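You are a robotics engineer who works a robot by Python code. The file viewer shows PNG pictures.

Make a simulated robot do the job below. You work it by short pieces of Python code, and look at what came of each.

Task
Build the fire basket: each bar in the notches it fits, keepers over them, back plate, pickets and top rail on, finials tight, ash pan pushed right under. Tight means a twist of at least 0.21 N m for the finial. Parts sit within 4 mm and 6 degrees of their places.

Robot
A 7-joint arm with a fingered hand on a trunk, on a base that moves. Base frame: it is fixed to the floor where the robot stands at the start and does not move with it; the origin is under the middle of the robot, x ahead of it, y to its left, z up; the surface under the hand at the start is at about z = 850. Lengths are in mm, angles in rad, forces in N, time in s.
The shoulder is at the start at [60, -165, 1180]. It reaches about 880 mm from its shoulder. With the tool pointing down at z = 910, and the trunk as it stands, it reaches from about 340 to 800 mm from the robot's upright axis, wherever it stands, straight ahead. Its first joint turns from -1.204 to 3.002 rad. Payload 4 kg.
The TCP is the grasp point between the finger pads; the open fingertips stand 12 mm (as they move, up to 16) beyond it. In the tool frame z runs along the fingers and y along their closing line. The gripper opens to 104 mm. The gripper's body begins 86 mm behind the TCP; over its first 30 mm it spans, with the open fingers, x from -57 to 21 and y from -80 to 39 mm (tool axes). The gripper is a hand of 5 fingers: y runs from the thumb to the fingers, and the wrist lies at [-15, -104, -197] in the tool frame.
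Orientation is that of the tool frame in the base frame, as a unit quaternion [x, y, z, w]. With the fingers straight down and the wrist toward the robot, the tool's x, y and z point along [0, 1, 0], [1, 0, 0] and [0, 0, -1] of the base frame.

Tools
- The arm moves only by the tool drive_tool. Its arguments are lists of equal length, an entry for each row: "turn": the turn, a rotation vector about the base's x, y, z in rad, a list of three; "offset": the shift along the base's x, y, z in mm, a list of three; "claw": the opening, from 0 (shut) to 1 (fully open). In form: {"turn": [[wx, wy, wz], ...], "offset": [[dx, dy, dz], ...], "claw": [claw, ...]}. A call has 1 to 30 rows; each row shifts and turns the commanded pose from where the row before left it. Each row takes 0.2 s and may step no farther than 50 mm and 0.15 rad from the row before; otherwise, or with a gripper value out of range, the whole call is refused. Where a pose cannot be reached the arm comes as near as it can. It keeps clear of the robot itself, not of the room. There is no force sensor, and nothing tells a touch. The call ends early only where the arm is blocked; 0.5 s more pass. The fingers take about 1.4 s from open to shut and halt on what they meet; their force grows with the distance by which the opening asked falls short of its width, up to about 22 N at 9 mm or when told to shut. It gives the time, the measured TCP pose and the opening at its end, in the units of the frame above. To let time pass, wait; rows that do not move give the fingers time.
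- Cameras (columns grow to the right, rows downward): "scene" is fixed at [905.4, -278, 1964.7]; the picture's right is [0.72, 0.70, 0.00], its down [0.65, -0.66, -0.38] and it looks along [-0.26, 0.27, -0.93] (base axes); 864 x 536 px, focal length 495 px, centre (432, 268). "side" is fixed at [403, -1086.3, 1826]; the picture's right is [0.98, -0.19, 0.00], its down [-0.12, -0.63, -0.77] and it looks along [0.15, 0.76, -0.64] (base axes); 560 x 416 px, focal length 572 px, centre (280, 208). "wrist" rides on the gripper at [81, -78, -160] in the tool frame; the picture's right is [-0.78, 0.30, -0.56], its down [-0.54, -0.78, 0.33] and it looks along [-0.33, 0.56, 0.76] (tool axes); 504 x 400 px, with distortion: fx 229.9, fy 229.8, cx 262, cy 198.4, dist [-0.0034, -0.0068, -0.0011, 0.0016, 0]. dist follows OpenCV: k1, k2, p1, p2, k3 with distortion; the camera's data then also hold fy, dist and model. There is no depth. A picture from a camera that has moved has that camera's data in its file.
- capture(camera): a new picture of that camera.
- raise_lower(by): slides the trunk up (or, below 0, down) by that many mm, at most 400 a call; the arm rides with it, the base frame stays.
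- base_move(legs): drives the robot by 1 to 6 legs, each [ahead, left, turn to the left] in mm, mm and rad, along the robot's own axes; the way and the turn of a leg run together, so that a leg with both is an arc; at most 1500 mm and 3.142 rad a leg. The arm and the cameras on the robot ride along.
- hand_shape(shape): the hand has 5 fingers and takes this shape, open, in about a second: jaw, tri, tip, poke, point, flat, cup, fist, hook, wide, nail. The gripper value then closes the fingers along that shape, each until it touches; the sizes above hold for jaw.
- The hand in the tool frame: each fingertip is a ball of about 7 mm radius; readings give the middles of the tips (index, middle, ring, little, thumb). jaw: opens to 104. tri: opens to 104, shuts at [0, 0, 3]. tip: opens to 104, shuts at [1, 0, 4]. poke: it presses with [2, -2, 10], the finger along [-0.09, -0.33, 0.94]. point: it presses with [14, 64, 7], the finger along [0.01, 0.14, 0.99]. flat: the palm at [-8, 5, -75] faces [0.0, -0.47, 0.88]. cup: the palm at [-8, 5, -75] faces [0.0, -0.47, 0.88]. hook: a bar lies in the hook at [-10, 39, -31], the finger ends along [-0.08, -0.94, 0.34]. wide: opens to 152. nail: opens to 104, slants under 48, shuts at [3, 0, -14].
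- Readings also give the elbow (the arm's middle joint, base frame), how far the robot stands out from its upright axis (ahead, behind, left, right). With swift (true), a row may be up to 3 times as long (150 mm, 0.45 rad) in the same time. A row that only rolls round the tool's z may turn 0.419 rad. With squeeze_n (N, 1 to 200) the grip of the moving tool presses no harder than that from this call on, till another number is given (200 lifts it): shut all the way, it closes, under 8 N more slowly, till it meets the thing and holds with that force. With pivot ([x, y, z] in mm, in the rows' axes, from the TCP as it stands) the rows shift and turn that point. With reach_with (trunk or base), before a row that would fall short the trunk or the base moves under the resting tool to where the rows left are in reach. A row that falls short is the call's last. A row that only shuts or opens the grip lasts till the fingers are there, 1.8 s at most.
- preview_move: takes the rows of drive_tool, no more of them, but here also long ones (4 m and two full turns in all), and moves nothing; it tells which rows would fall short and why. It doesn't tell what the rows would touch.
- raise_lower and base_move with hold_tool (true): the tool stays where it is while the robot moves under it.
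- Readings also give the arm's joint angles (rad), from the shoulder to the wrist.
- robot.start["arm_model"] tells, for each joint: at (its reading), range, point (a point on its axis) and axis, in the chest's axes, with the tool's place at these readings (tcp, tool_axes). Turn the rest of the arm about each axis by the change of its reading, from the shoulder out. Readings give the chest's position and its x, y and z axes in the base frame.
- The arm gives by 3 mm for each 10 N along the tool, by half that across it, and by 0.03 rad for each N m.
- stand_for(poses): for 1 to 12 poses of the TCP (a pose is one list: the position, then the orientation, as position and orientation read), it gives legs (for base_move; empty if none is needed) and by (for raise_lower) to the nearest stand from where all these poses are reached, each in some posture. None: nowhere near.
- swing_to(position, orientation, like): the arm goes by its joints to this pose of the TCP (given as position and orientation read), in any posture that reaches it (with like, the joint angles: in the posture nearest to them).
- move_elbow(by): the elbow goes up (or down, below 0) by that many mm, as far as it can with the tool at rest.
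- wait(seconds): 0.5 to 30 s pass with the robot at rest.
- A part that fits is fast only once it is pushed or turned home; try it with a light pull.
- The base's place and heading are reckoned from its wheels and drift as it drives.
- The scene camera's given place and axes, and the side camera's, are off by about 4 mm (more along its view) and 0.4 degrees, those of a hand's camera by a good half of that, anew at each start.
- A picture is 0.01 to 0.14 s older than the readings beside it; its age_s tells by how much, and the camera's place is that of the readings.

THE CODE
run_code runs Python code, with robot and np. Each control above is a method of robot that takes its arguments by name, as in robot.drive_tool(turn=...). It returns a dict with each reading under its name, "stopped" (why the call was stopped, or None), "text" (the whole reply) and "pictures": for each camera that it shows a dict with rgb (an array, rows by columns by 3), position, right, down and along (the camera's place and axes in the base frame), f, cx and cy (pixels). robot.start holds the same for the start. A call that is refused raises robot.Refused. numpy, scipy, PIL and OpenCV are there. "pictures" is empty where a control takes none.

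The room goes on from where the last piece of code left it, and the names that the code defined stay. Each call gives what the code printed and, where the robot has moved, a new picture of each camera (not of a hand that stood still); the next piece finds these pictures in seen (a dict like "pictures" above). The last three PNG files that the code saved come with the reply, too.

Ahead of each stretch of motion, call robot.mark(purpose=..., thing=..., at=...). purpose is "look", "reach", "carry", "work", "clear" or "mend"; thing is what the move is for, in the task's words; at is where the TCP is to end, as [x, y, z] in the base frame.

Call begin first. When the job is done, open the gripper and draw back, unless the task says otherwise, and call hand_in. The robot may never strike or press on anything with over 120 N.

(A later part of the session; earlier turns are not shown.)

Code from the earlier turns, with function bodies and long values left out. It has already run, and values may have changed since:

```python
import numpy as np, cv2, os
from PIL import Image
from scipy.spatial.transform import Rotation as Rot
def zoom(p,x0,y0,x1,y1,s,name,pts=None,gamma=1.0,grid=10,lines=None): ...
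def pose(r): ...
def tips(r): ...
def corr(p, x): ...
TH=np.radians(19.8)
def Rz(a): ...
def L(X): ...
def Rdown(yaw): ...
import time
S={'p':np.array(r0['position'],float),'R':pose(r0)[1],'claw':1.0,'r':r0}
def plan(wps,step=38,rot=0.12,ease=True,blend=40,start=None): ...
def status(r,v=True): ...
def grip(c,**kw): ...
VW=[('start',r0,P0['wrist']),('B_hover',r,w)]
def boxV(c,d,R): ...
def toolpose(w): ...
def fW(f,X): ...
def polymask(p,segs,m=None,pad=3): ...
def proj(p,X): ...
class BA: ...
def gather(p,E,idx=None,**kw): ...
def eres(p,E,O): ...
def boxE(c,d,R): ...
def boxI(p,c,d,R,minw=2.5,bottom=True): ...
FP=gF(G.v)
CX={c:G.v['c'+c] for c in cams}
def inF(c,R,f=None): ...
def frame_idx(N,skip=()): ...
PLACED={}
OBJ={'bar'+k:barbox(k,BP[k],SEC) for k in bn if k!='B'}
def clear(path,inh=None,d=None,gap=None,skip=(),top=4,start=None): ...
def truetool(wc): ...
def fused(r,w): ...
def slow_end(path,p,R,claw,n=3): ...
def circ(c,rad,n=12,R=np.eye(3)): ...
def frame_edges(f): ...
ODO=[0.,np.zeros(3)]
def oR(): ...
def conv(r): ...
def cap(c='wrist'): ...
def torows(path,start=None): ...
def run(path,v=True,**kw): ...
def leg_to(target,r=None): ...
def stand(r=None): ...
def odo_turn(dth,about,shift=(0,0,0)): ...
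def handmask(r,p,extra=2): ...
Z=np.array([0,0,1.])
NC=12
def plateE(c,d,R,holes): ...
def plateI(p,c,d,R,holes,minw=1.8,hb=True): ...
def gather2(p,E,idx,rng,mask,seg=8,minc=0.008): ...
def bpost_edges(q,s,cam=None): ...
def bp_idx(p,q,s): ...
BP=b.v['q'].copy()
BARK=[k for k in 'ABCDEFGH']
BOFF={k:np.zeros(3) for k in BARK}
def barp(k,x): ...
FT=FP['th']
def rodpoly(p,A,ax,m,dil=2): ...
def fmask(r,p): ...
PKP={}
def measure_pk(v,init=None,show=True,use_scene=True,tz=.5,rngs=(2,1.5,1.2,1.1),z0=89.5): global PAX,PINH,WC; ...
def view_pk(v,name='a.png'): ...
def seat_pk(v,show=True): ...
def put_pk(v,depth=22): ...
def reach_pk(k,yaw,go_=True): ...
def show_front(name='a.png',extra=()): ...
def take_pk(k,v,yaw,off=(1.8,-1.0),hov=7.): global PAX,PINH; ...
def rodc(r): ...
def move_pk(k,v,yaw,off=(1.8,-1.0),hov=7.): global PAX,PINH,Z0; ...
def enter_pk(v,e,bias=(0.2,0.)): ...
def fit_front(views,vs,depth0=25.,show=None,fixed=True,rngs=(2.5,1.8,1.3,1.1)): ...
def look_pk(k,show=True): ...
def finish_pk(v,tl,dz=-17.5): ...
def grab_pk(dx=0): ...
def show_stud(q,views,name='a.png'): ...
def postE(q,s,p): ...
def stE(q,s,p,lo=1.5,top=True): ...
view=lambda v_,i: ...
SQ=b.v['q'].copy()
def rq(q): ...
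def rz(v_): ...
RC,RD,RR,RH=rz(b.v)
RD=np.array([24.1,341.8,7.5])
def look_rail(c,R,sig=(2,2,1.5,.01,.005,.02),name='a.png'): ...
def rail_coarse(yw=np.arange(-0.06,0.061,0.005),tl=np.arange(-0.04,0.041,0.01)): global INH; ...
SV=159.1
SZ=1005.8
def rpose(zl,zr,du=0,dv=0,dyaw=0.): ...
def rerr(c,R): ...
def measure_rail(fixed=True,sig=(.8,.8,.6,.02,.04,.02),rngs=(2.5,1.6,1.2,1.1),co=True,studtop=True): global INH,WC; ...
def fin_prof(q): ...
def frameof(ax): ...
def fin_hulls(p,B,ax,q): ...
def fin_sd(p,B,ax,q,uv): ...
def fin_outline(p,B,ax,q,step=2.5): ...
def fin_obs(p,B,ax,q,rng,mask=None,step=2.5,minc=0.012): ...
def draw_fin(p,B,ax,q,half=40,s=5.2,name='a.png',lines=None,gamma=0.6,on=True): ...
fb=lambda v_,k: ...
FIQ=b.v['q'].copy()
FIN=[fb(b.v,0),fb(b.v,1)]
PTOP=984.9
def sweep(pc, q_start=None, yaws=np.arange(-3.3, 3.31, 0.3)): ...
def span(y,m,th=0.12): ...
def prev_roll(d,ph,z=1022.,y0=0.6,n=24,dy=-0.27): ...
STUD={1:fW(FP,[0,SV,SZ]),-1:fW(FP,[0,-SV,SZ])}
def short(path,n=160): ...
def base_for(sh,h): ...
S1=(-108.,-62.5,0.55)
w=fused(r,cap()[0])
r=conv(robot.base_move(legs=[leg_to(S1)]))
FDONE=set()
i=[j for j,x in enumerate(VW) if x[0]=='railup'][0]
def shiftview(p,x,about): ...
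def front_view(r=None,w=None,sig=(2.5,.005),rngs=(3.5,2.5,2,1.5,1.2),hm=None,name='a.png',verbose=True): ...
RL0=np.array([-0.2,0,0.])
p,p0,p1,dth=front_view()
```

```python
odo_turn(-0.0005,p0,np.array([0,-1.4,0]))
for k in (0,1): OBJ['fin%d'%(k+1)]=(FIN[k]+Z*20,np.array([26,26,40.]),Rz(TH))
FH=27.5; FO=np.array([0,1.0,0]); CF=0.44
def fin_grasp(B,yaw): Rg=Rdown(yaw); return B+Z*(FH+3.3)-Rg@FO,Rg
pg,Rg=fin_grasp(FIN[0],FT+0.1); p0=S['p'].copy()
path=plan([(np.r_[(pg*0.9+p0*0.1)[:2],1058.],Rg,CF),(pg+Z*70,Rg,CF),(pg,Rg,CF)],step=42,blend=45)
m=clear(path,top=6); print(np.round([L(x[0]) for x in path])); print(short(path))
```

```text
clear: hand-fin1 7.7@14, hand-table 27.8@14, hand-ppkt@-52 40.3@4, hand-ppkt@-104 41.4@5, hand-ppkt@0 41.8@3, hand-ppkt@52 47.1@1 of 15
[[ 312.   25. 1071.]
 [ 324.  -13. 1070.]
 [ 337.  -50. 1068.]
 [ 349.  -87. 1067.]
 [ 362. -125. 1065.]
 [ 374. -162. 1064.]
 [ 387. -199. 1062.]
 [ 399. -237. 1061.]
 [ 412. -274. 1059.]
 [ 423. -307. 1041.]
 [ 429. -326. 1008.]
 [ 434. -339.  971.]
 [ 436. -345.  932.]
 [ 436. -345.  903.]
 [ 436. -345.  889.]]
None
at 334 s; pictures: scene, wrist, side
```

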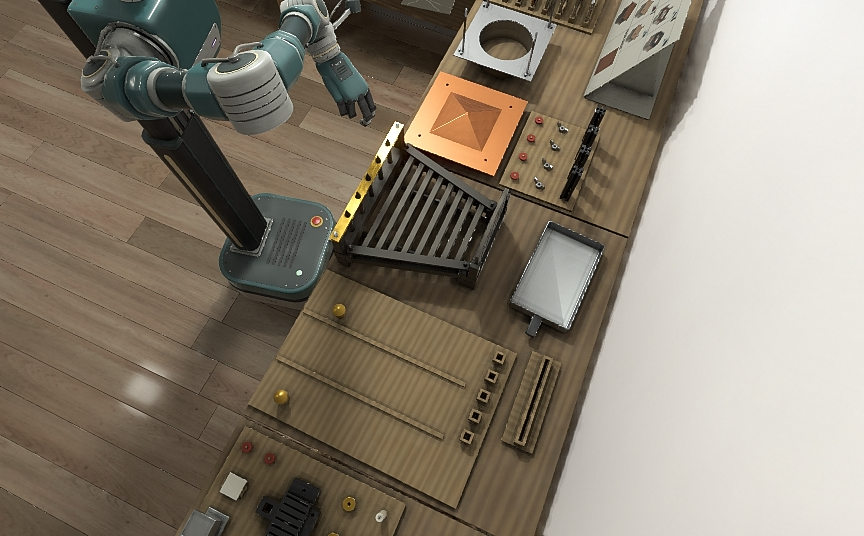

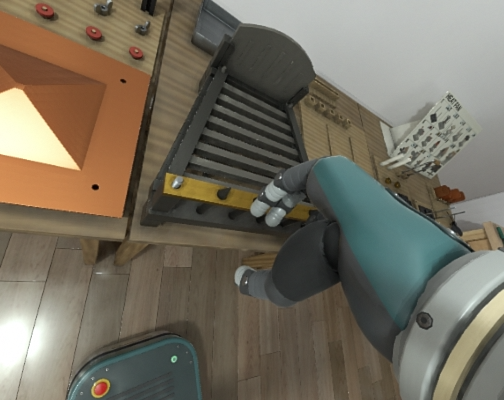

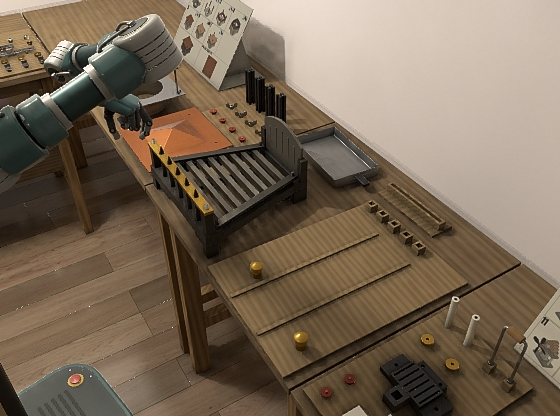

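```python
robot.mark(purpose='reach',thing='finial',at=pg.tolist())
r=run(slow_end(path[:-1],pg,Rg,CF,n=2))
def tipmask(r,p,extra=1):
    m=np.zeros(p['rgb'].shape[:2],np.uint8)
    cv2.fillPoly(m,[np.array([[310,160],[335,152],[504,228],[504,400],[395,400],[392,360],[362,325],[345,298],[339,280],[308,296],[285,303],[268,290],[272,255],[285,238],[305,222],[303,200]])],1)
    t=proj(p,tips(r))+[-2,0]
    for i,b_,wd in ((0,[(265,198),(285,183),(315,170)],20),(1,[(290,208),(320,190)],19),(4,[(272,280),(305,260)],24)):
        cv2.polylines(m,[np.array([t[i]]+b_).astype(np.int32)],False,1,wd)
    return cv2.dilate(m,np.ones((2*extra+1,)*2,np.uint8))>0
def look_fin(B,sig=(2,2,.5),name='a.png'):
    time.sleep(0.5); r=S['r']; w=fused(r,cap()[0]); VW.append(('fin',r,w)); p=corr(w,CX['wrist']); hm=tipmask(r,p)
    b=BA(); b.add('t',np.zeros(3),sig)
    for rng in (4,2.5,1.5,1.2):
        O=fin_obs(p,B+b.v['t'],Z,FIQ,rng,hm); b.solve(lambda v:[fin_sd(p,B+v['t'],Z,FIQ,O[:,:2])/0.4],nfev=6)
    pm,Rm=truetool(p); B1=B+b.v['t']; g=Rm.T@(B1+Z*FH-pm); print('n',len(O),'shift',b.v['t'].round(2),'sd',b.sd['t'].round(2),'head in tool',g.round(2))
    Image.fromarray(np.hstack([draw_fin(p,B1,Z,FIQ,50,6),draw_fin(p,B1,Z,FIQ,50,6,on=False)])).save(name); return g,B1
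g,B1=look_fin(FIN[0])
```

```text
t=337.1 pos [ 525.5 -177.3  890.5] err [-1.2 -0.2  1.7] rot err [-1.7  1.1 -2.5] gap 43.5 q [ 1.74  1.46 -2.31  1.9  -2.43  0.58 -2.06] 
n 41 shift [-0.77 -0.77  0.35] sd [0.26 0.12 0.39] head in tool [-1.36  0.79  3.82]
at 337 s; pictures: scene, wrist, side, a.png
```

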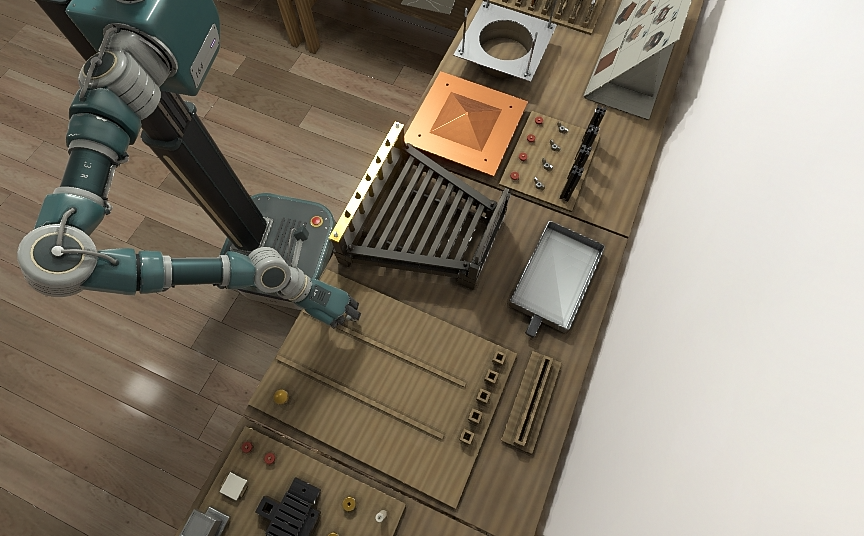

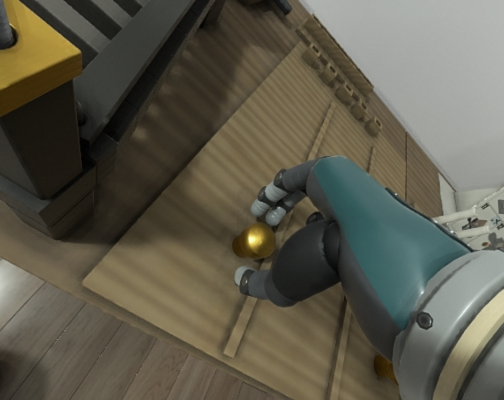

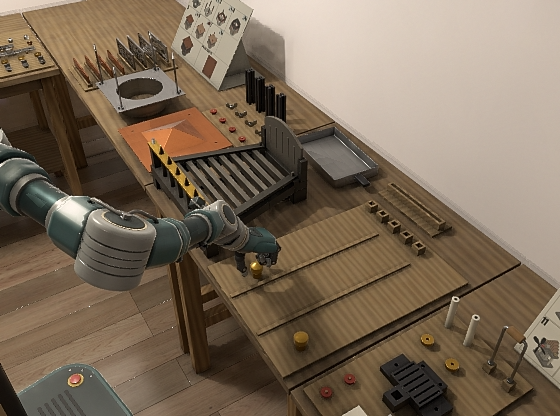

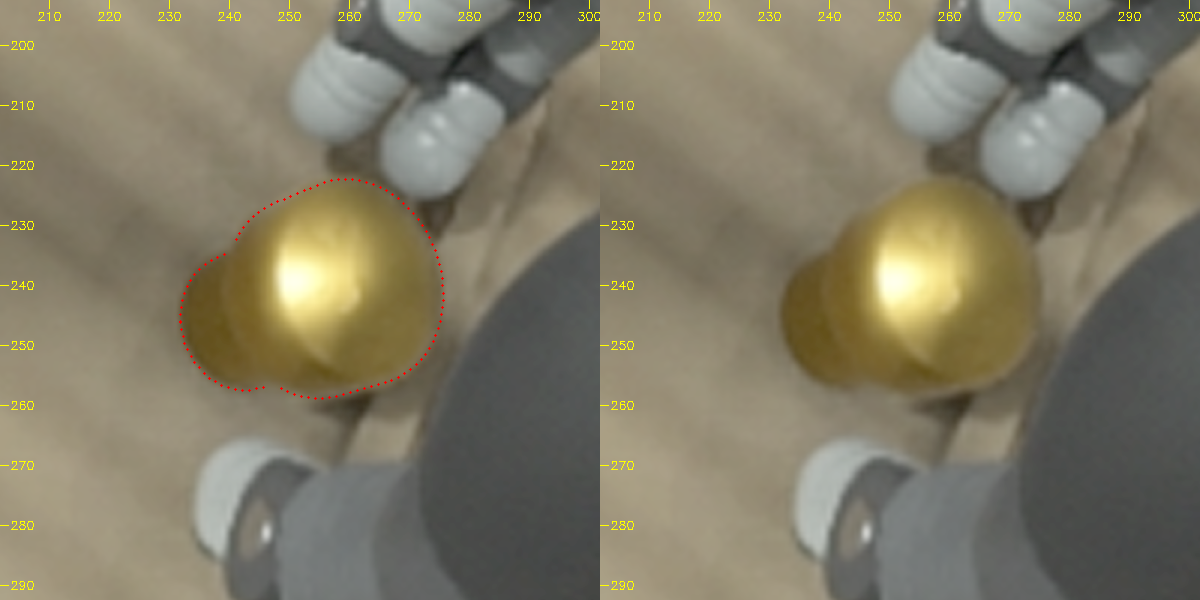

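```python
p_=S['p']+S['R']@np.array([-1.4,-0.2,0.3])
r=run([(p_,S['R'],0.38)],squeeze_n=17)
r=grip(0.0,squeeze_n=17); print(r['fingertips'])
g,B1=look_fin(B1)
```

```text
t=337.8 pos [ 525.7 -177.7  889. ] err [-1.5  0.7  0.5] rot err [-1.7  1.1 -2.5] gap 39.2 q [ 1.73  1.46 -2.31  1.9  -2.43  0.57 -2.07] 
t=339.1 pos [ 525.7 -178.2  889.3] err [-1.5  0.2  0.8] rot err [ 0.   0.  -2.5] gap 24.7 q [ 1.74  1.46 -2.31  1.9  -2.43  0.57 -2.07] 
[[8.6, 17.8, 4.2], [-9.1, 18.0, 2.2], [-24.3, -6.8, -56.5], [-35.9, -8.1, -63.7], [-0.3, -20.0, 1.5]]
n 23 shift [-1.68 -0.75 -0.24] sd [0.29 0.16 0.44] head in tool [ 0.32 -0.71  3.88]
at 339 s; pictures: scene, wrist, side, a.png
```

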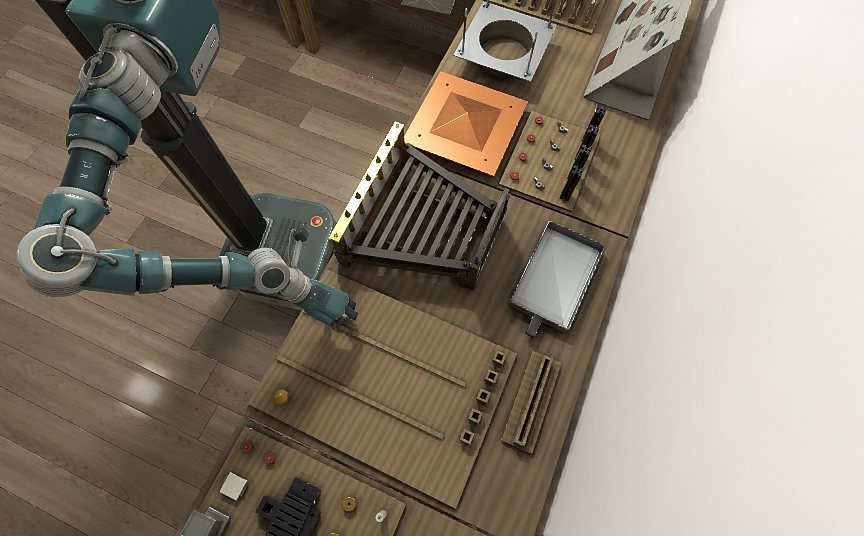

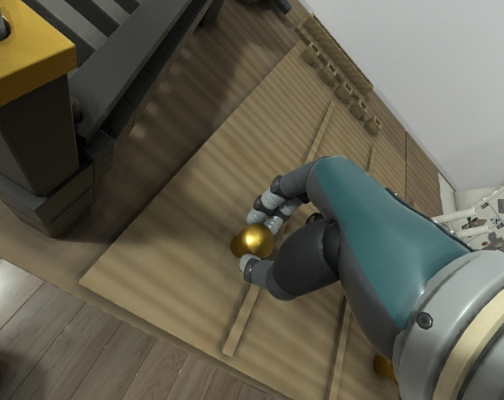

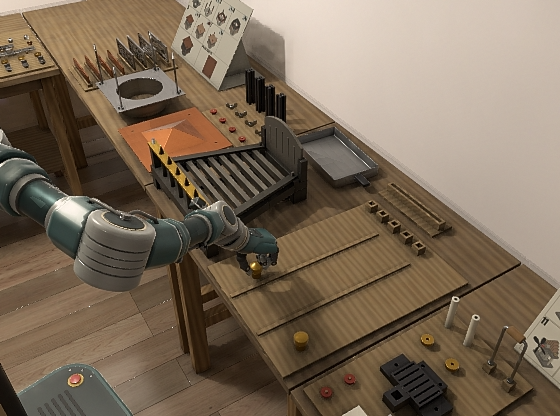

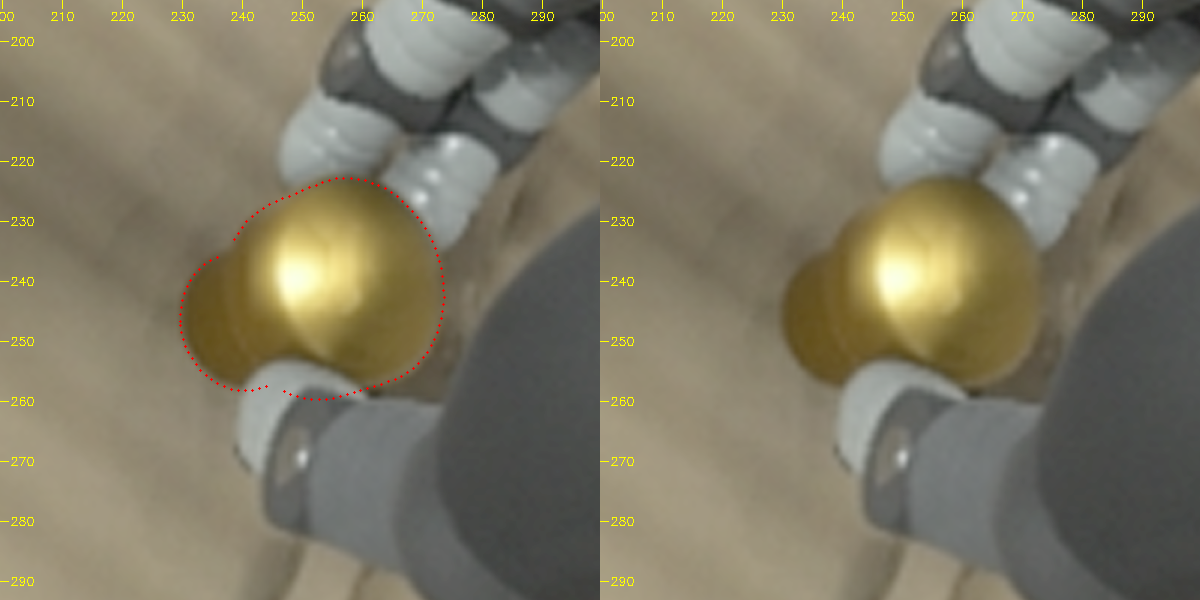

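```python
OBJ.pop('fin1',None)
GF=np.array([0.1,-0.6,3.9])   # head centre in tool
def fin_tcp(Bs,yaw,GF_=None):
    R_=Rdown(yaw); g_=GF if GF_ is None else GF_
    return Bs+Z*FH-R_@g_,R_
Y0=FT+0.4
pt,Rt=fin_tcp(STUD[-1]+Z*5,Y0)
p0_=S['p'].copy()
d_=pt-p0_; d_[2]=0
path=plan([(p0_+Z*60,None,0),(p0_+d_*0.25+Z*(pt[2]+22-p0_[2]),Rdown(FT+0.25),0),(pt+Z*22,Rt,0),(pt,Rt,0)],step=36,blend=55)
print(len(path),short(path)); clear(path,inh=(np.array([0,0,11.4]),np.eye(3)),d=[29,29,40],gap=25)
for x in path: print(np.round(inF(x[0],np.eye(3))[0] if False else x[0],1))
tp=[(pt-Z*10,Rdown(Y0-0.25*k),0) for k in range(1,25)]
x=robot.preview_move(**torows([(pt+Z*22,Rt,0),(pt,Rt,0)]+tp)); print(x['text'])
```

```text
10 None
clear: held-studR 5.8@9, held-table 13.2@0, held-prail 18.3@9, held-postR 24.8@9 of 10
[ 527.2 -178.4  906.9]
[ 526.4 -177.5  940.4]
[ 522.  -172.9  973.3]
[ 515.4 -165.8 1005.4]
[ 506.7 -156.4 1036.2]
[ 489.6 -138.2 1057.8]
[ 467.2 -114.3 1064.2]
[ 444.3  -89.8 1064.2]
[ 431.3  -75.9 1053.9]
[ 431.3  -75.9 1042.2]
would fall short: row 26 (row 26: joint 7 at its end (1 is at the shoulder); short by 0.0 mm and 0.227 rad; another posture of the arm reaches the last pose; with reach_with the robot looks for a place from which the rows are in reach)
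fingertips at the last pose, as now bent (base frame): [[432.0, -51.0, 1029.0], [448.0, -60.0, 1030.0], [449.0, -90.0, 1090.0], [458.0, -96.0, 1097.0], [421.0, -89.0, 1031.0]]
at 339 s; pictures: scene, wrist, side
```

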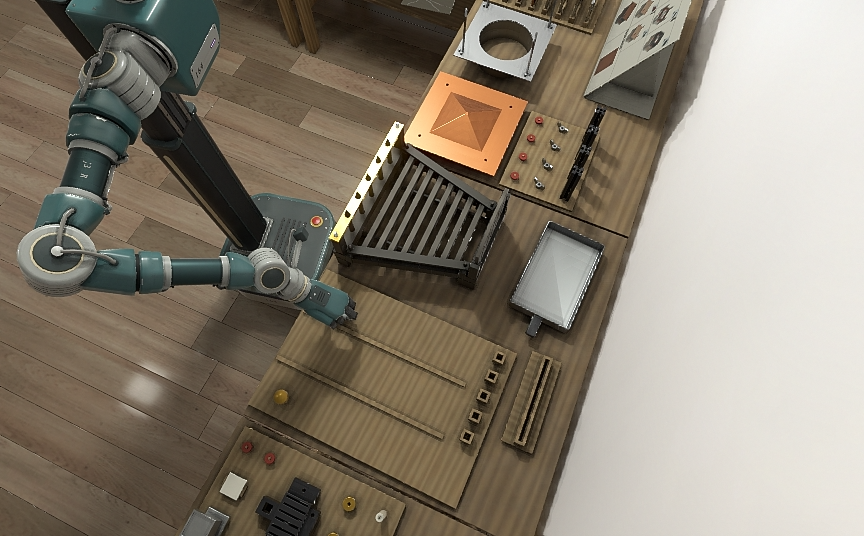

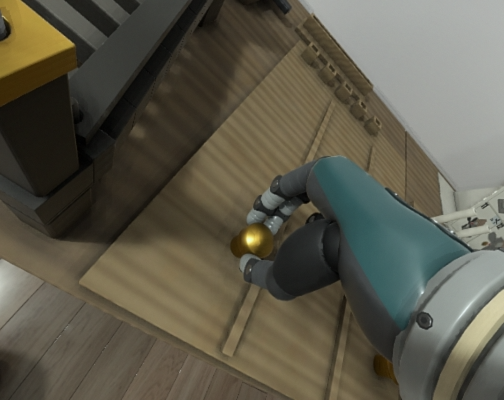

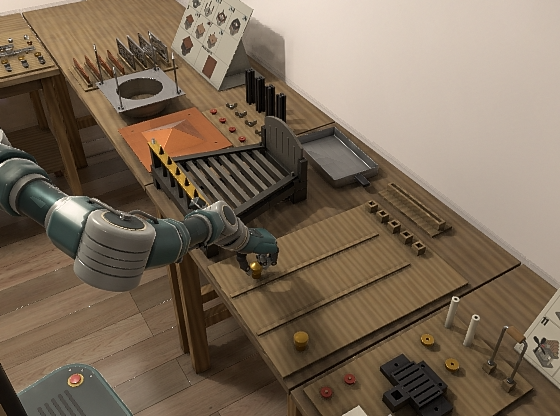

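```python
robot.mark(purpose='carry',thing='finial',at=[float(x) for x in oR().T@(pt-Z*8-ODO[1])])
r=run(path); print(r['fingertips'],r["joints allow a turn about the tool's z of"])
p,p0,p1,dth=front_view()
pm,Rm=truetool(p); Bg=pm+Rm@GF-Z*FH
im=draw_fin(p,Bg,Z,FIQ,50,8,name='b.png',lines=list(stE([10.5,SV,PTOP+7.6,4.,SZ,0],-1,p,lo=0.5,top=True))); Image.fromarray(im).save('b.png'); print(Bg-STUD[-1])
```

```text
t=341.7 pos [ 430.2  -75.7 1042.5] err [-1.2  0.2  0.3] rot err [-3.7  1.6 -2.6] gap 21.7 q [ 1.87  1.49 -1.96  2.3  -2.04  0.99 -2.38] 
[[8.6, 17.8, 4.2], [-10.0, 16.7, 3.1], [-25.3, -3.9, -65.6], [-37.2, -6.7, -70.4], [1.9, -19.0, 1.7]] [5.76, -0.349]
n [28, 0, 53, 90] rms [0.8, 0.6, 0.7] view [ 0.22 -0.13 -0.3 ] [0.7 0.2 1. ] odo [-0.049   0.0265 -0.0031] rail [-3.716e-01 -2.000e-04  1.200e-03]
true-read [-0.01  0.15  0.42] [ 1.1 -0.3 -3.5]
[-0.98347835  0.19430422  5.69404029]
at 342 s; pictures: scene, wrist, side, a.png, b.png
```

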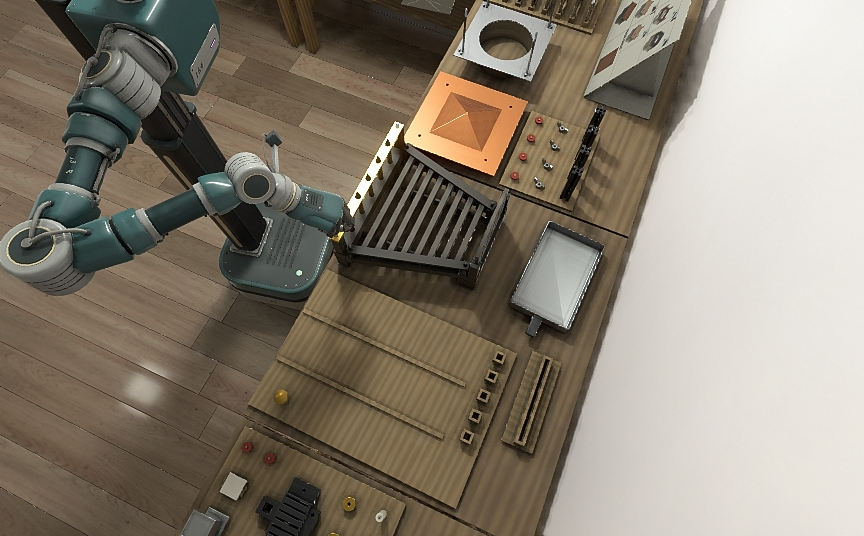

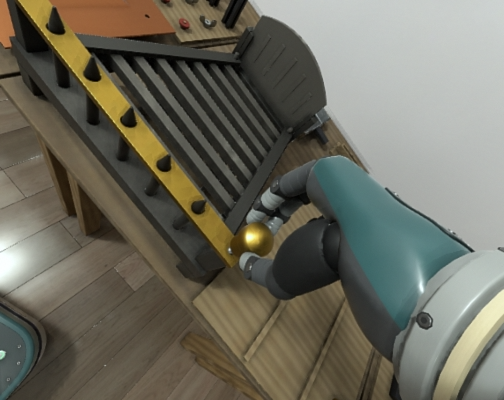

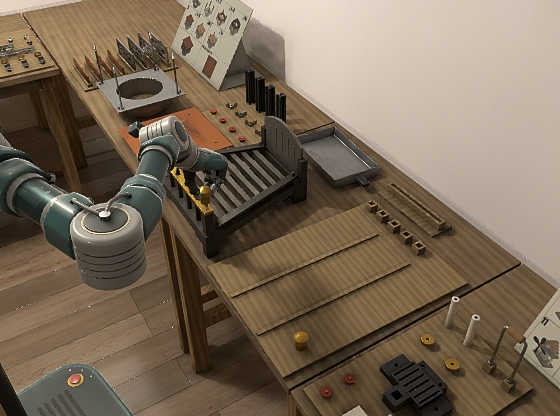

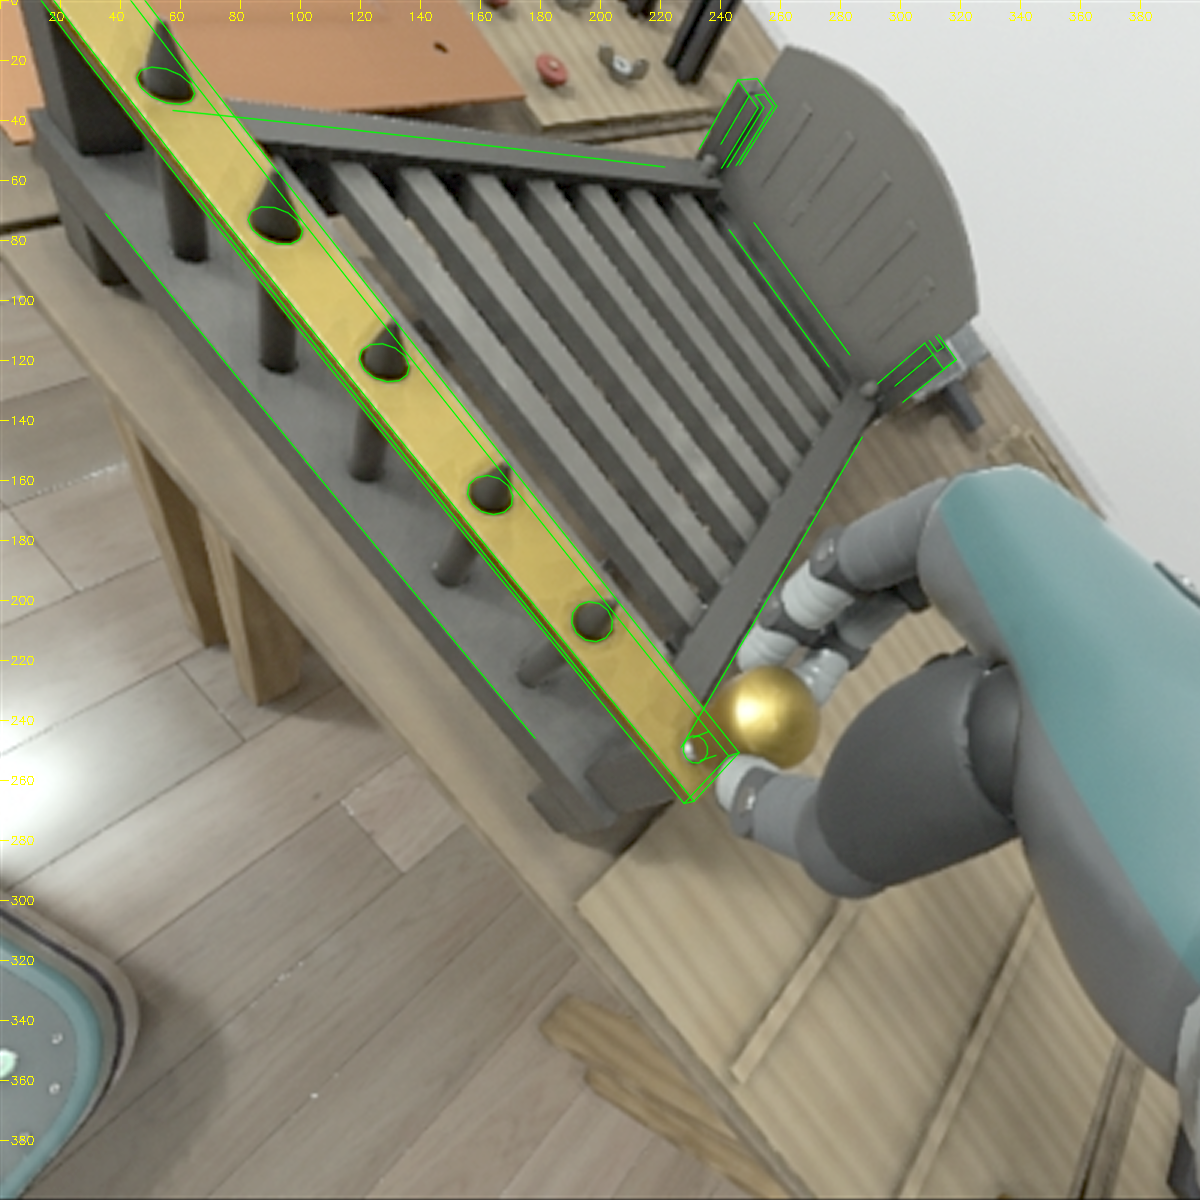

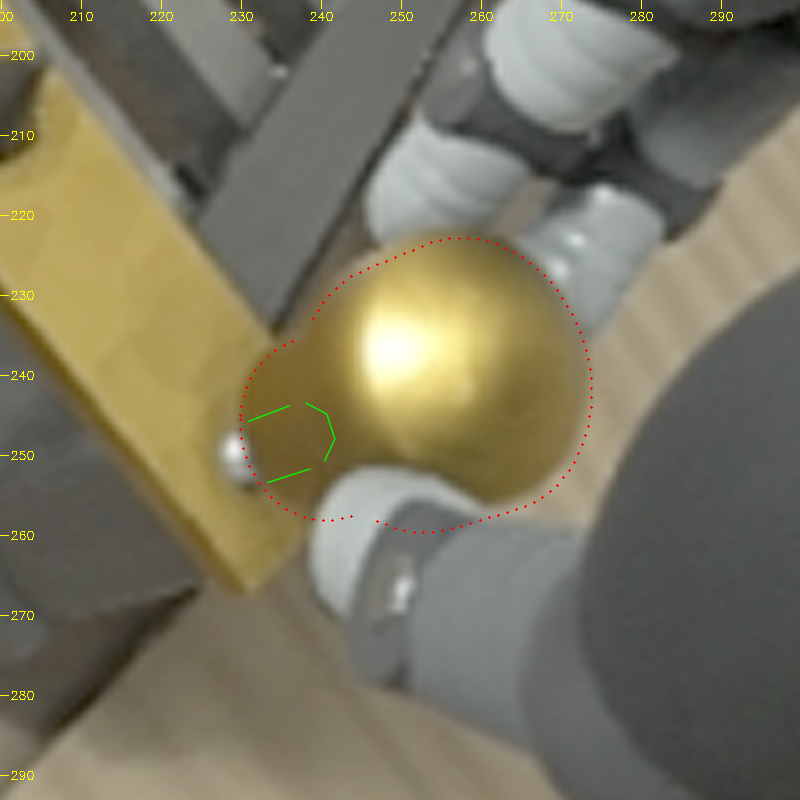

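```python
def fit_fin(p,r,B,sig=(1.5,1.5,.7),tsig=0.03,name='b.png',s=-1,extra=None):
    hm=tipmask(r,p); b=BA(); b.add('t',np.zeros(3),sig); b.add('a',np.zeros(2),[tsig]*2)
    def po(v):
        ax=np.r_[v['a'],1.]; ax/=np.linalg.norm(ax); return B+v['t']+Z*FH-ax*FH,ax
    for rng in (3,2,1.5,1.2):
        O=fin_obs(p,*po(b.v),FIQ,rng,hm,step=1.5)
        b.solve(lambda v:[fin_sd(p,*po(v),FIQ,O[:,:2])/0.4]+([extra(*po(v))] if extra else []),nfev=8)
    Bf,ax=po(b.v); pm,Rm=truetool(p)
    print('n',len(O),'rms',np.sqrt(np.mean(fin_sd(p,Bf,ax,FIQ,O[:,:2])**2)).round(2),'head in tool',(Rm.T@(Bf+ax*FH-pm)).round(2),'ax',ax.round(3),'sd',b.sd['t'].round(2),b.sd['a'].round(3),'base-stud',(Bf-STUD[s]).round(2))
    if name:
        im=draw_fin(p,Bf,ax,FIQ,35,9,name=name); u,v=proj(p,Bf+ax*18)[0]
        for o in O: cv2.circle(im,tuple(np.round((o[:2]-[u-35,v-35])*9).astype(int)),2,(0,255,255),-1)
        Image.fromarray(np.hstack([im,draw_fin(p,Bf,ax,FIQ,35,9,name=name,on=False)])).save(name)
    return Bf,ax
Bf,ax=fit_fin(p,S['r'],Bg)
for k in range(3):
    w2,r2=cap(); print(r2.get('fingertips'),r2.get('finger_gap'))
```

```text
n 35 rms 0.29 head in tool [ 1.2  -0.1   3.56] ax [-0.019  0.001  1.   ] sd [0.48 0.13 0.57] [0.013 0.008] base-stud [-0.83  1.31  6.03]
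None None
None None
None None
at 342 s; pictures: b.png
```

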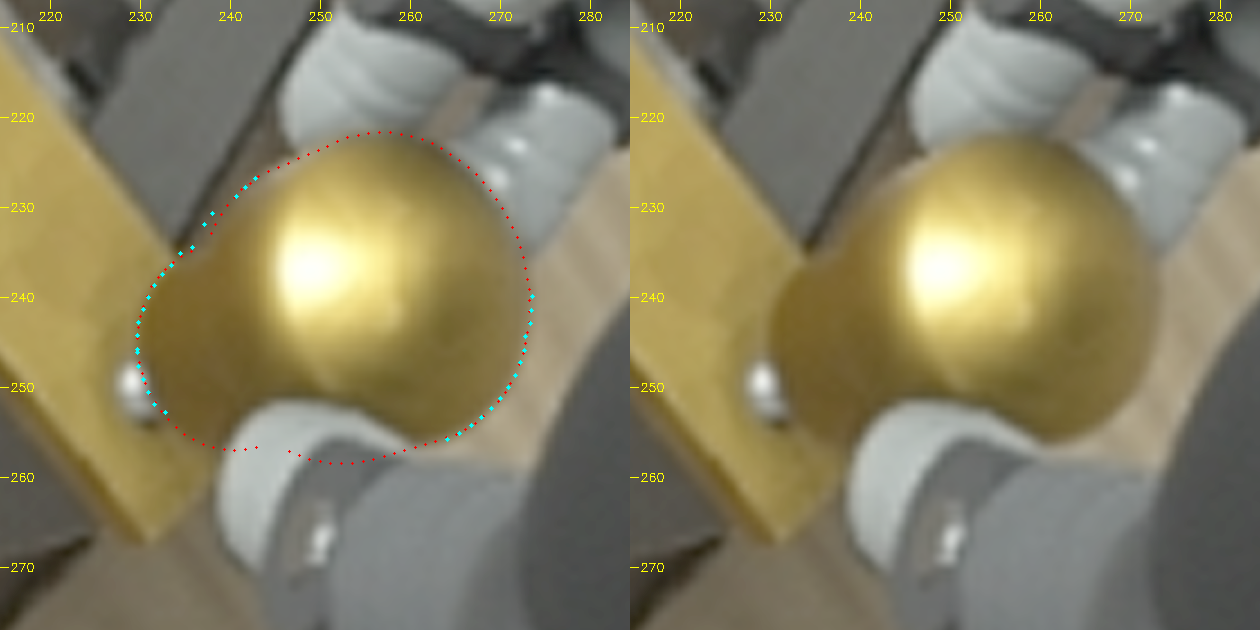

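```python
GF=np.array([0.8,-0.2,3.8])
p_=S['p']+np.array([0.9,-1.0,0])
r=run([(p_-Z*2,S['R'],0),(p_-Z*5,S['R'],0),(p_-Z*7,S['R'],0),(p_-Z*8.5,S['R'],0)]); print(r['fingertips'])
def see_fin(s,name='b.png',**kw):
    r=S['r']; p,p0,p1,dth=front_view(name=None,verbose=False); pm,Rm=truetool(p); Bg=pm+Rm@GF-Z*FH
    print('tcp true',np.round(pm-STUD[s],2),'true-read',np.round(p1-p0,2))
    return fit_fin(p,r,Bg,s=s,name=name,**kw)+(p,)
Bf,ax,p=see_fin(-1)
```

```text
t=342.7 pos [ 431.7  -76.6 1034.4] err [-0.6  0.3  0.7] rot err [-3.7  1.6 -2.6] gap 21.4 q [ 1.85  1.49 -1.96  2.29 -2.07  0.96 -2.38] 
[[8.6, 17.8, 4.2], [-10.0, 16.7, 3.1], [-25.3, -3.9, -65.6], [-37.2, -6.7, -70.4], [0.5, -18.7, 3.9]]
tcp true [ 1.21 -0.15 28.46] true-read [-0.11  0.33 -0.35]
n 36 rms 0.18 head in tool [ 1.35 -0.34  3.15] ax [-0.017  0.011  1.   ] sd [0.45 0.13 0.55] [0.012 0.008] base-stud [ 0.5   0.28 -2.19]
at 343 s; pictures: scene, wrist, side, b.png
```

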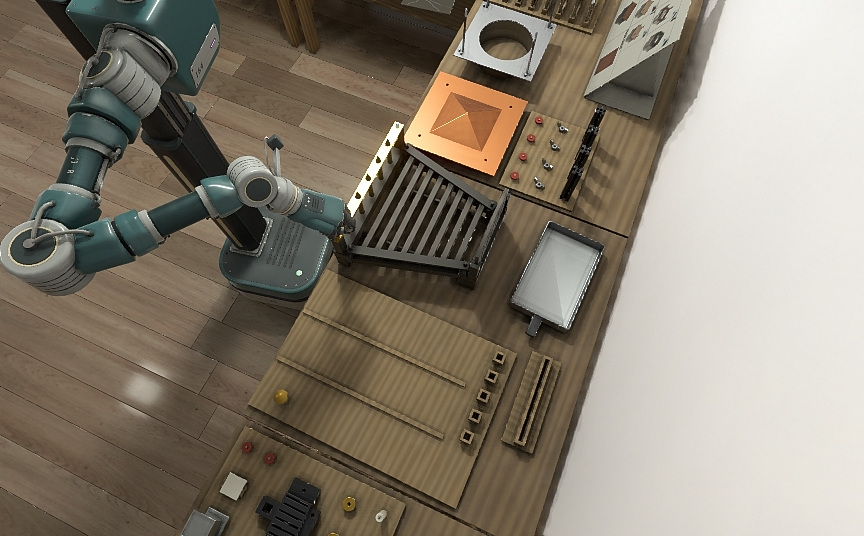

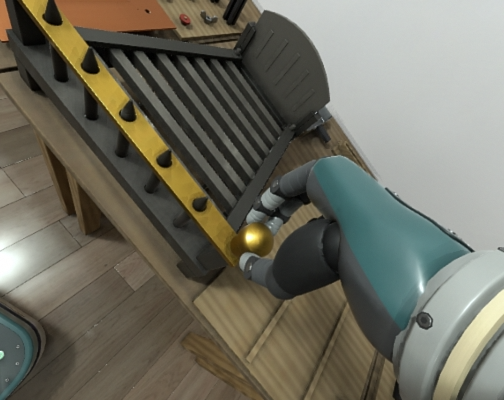

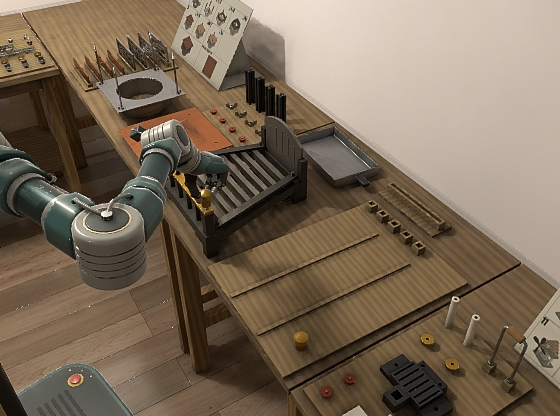

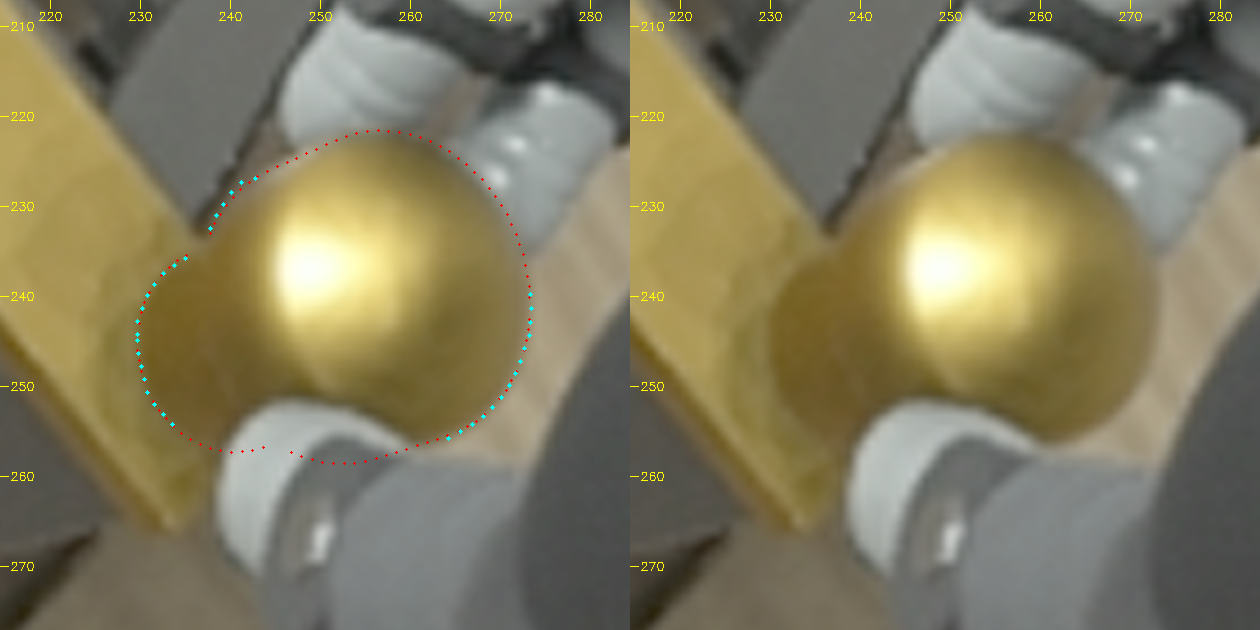

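```python
p_=S['p'].copy()
r=run([(p_-Z*2,S['R'],0),(p_-Z*4,S['R'],0)]); print(r['fingertips'])
Bf,ax,p=see_fin(-1)
```

```text
t=343.4 pos [ 432.2  -77.2 1029.7] err [-0.1 -0.3 -0. ] rot err [-3.7  1.6 -2.6] gap 21.3 q [ 1.84  1.49 -1.97  2.29 -2.08  0.95 -2.37] 
[[8.6, 17.8, 4.2], [-10.0, 16.7, 3.1], [-25.3, -3.9, -65.6], [-37.2, -6.7, -70.4], [0.5, -18.7, 3.9]]
tcp true [ 1.28 -0.72 23.49] true-read [-0.43  0.32 -0.52]
n 37 rms 0.17 head in tool [ 1.08 -0.13  3.47] ax [-0.007  0.004  1.   ] sd [0.44 0.13 0.54] [0.012 0.008] base-stud [ 0.63 -0.14 -7.48]
at 343 s; pictures: scene, wrist, side, b.png
```

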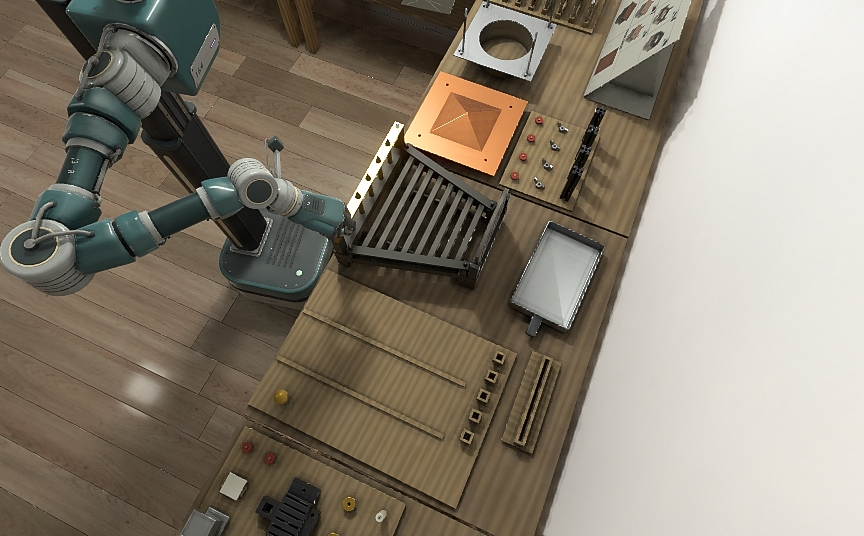

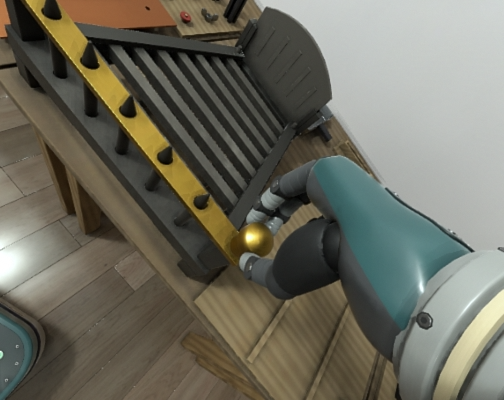

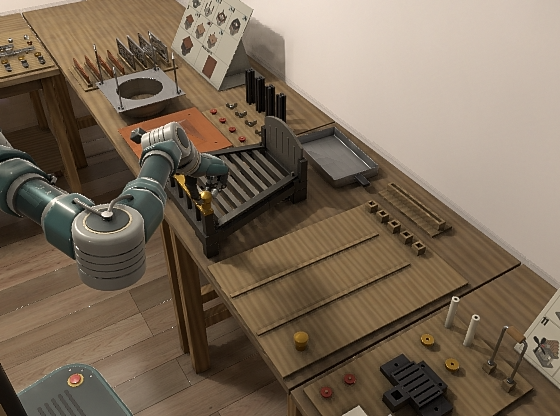

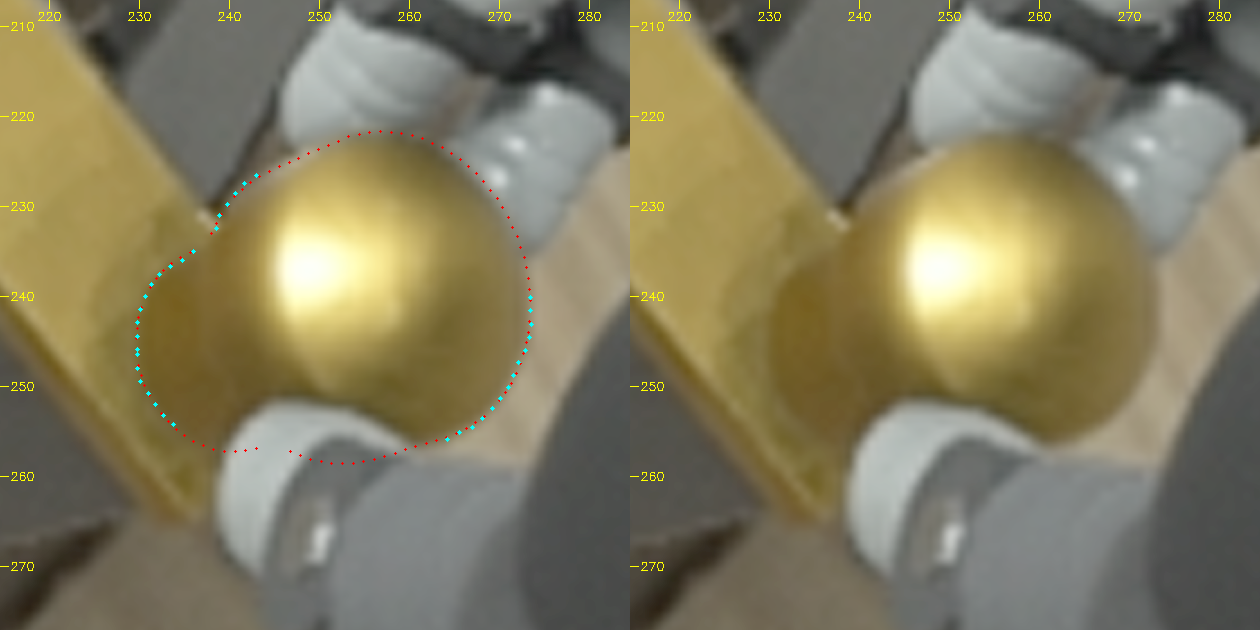

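```python
p_=S['p']+np.array([-0.5,0.2,0])
r=run([(p_-Z*2,S['R'],0),(p_-Z*4,S['R'],0)]); print(r['fingertips'])
Bf,ax,p=see_fin(-1)
```

```text
t=344.1 pos [ 431.7  -77.7 1028.6] err [-0.1 -1.   2.9] rot err [-0.8 -1.8 -4.4] gap 21.3 q [ 1.83  1.48 -1.97  2.29 -2.09  0.95 -2.37] 
[[9.1, 17.4, 4.1], [-10.0, 16.7, 3.1], [-25.3, -3.9, -65.6], [-37.2, -6.7, -70.4], [0.5, -18.7, 3.9]]
tcp true [ 1.1  -0.36 22.02] true-read [ 0.49  0.72 -0.44]
n 37 rms 0.22 head in tool [ 0.83 -0.66  3.49] ax [-0.016 -0.008  1.   ] sd [0.46 0.13 0.55] [0.012 0.008] base-stud [ 0.5   0.02 -8.97]
at 344 s; pictures: scene, wrist, side, b.png
```

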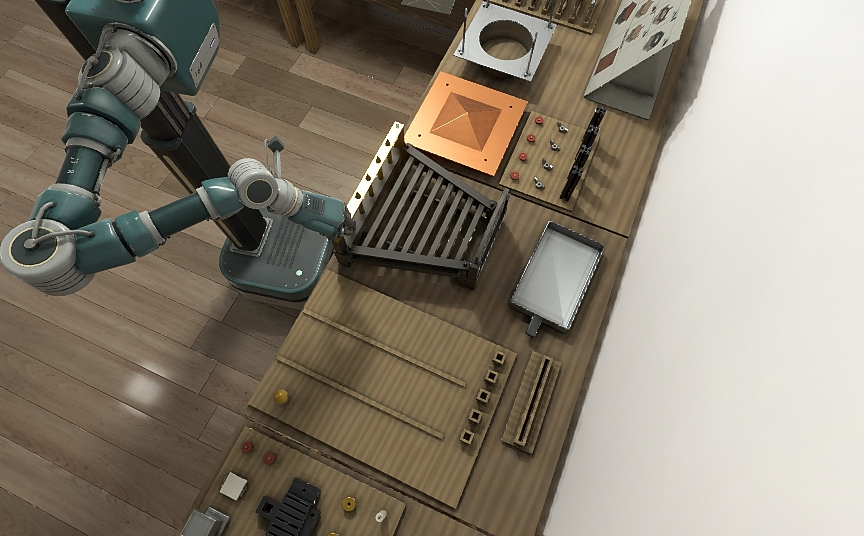

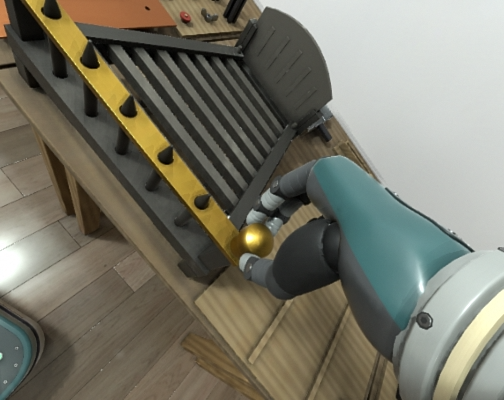

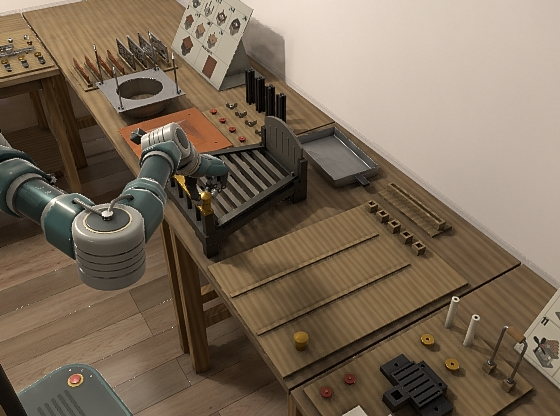

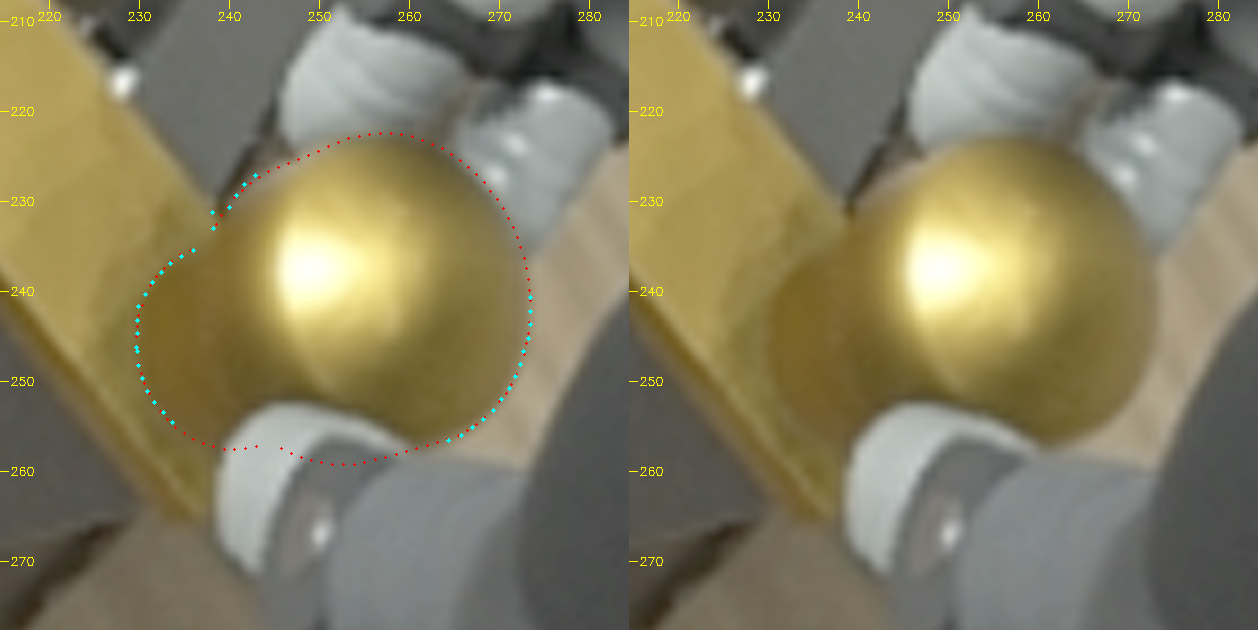

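```python
def yaw_of(R): return np.arctan2(R[1,1],R[0,1])
YW=Y0
def twist(s,dy,dz=0,claw=0,rate=0.28,g=None,gxy=None):
    """rows turning the hand about the stud's axis by dy (negative: clockwise)"""
    n=max(1,int(np.ceil(abs(dy)/rate+(1 if abs(dy)>2*rate else 0)))); w=np.ones(n)
    if n>2: w[0]=w[-1]=0.5
    g_=np.r_[(GF if g is None else g)[:2],0]; ts=np.cumsum(w)/w.sum(); out=[]; e0=S['p']+S['R']@g_; c=np.r_[STUD[s][:2],e0[2]] if gxy is None else np.r_[gxy,e0[2]]
    for t in ts:
        R_=Rz(dy*t)@S['R']; out.append((e0+(c-e0)*min(1,3*t)+Z*dz*t-R_@g_,R_,claw(t) if callable(claw) else claw))
    return out
GF=np.array([0.5,-0.4,3.6])
robot.mark(purpose='work',thing='finial',at=[float(x) for x in oR().T@(S['p']-ODO[1])])
path=twist(-1,-2.8,0.0)
try:
    r=run(path,squeeze_n=200); YW-=2.8; print(r['fingertips'],r["joints allow a turn about the tool's z of"])
except robot.Refused as e: print('refused',e)
```

```text
t=346.8 pos [ 429.4  -75.1 1028.1] err [-0.8  1.3  2.4] rot err [-0.5 -1.9 -2.2] gap 20.3 q [ 1.83  0.81 -2.05  1.71 -1.24  1.88  0.3 ] 
[[9.2, 18.0, 3.7], [-10.0, 16.7, 3.1], [-25.3, -3.9, -65.6], [-37.2, -6.7, -70.4], [0.9, -19.5, 2.8]] [2.967, -3.142]
at 347 s; pictures: scene, wrist, side
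```

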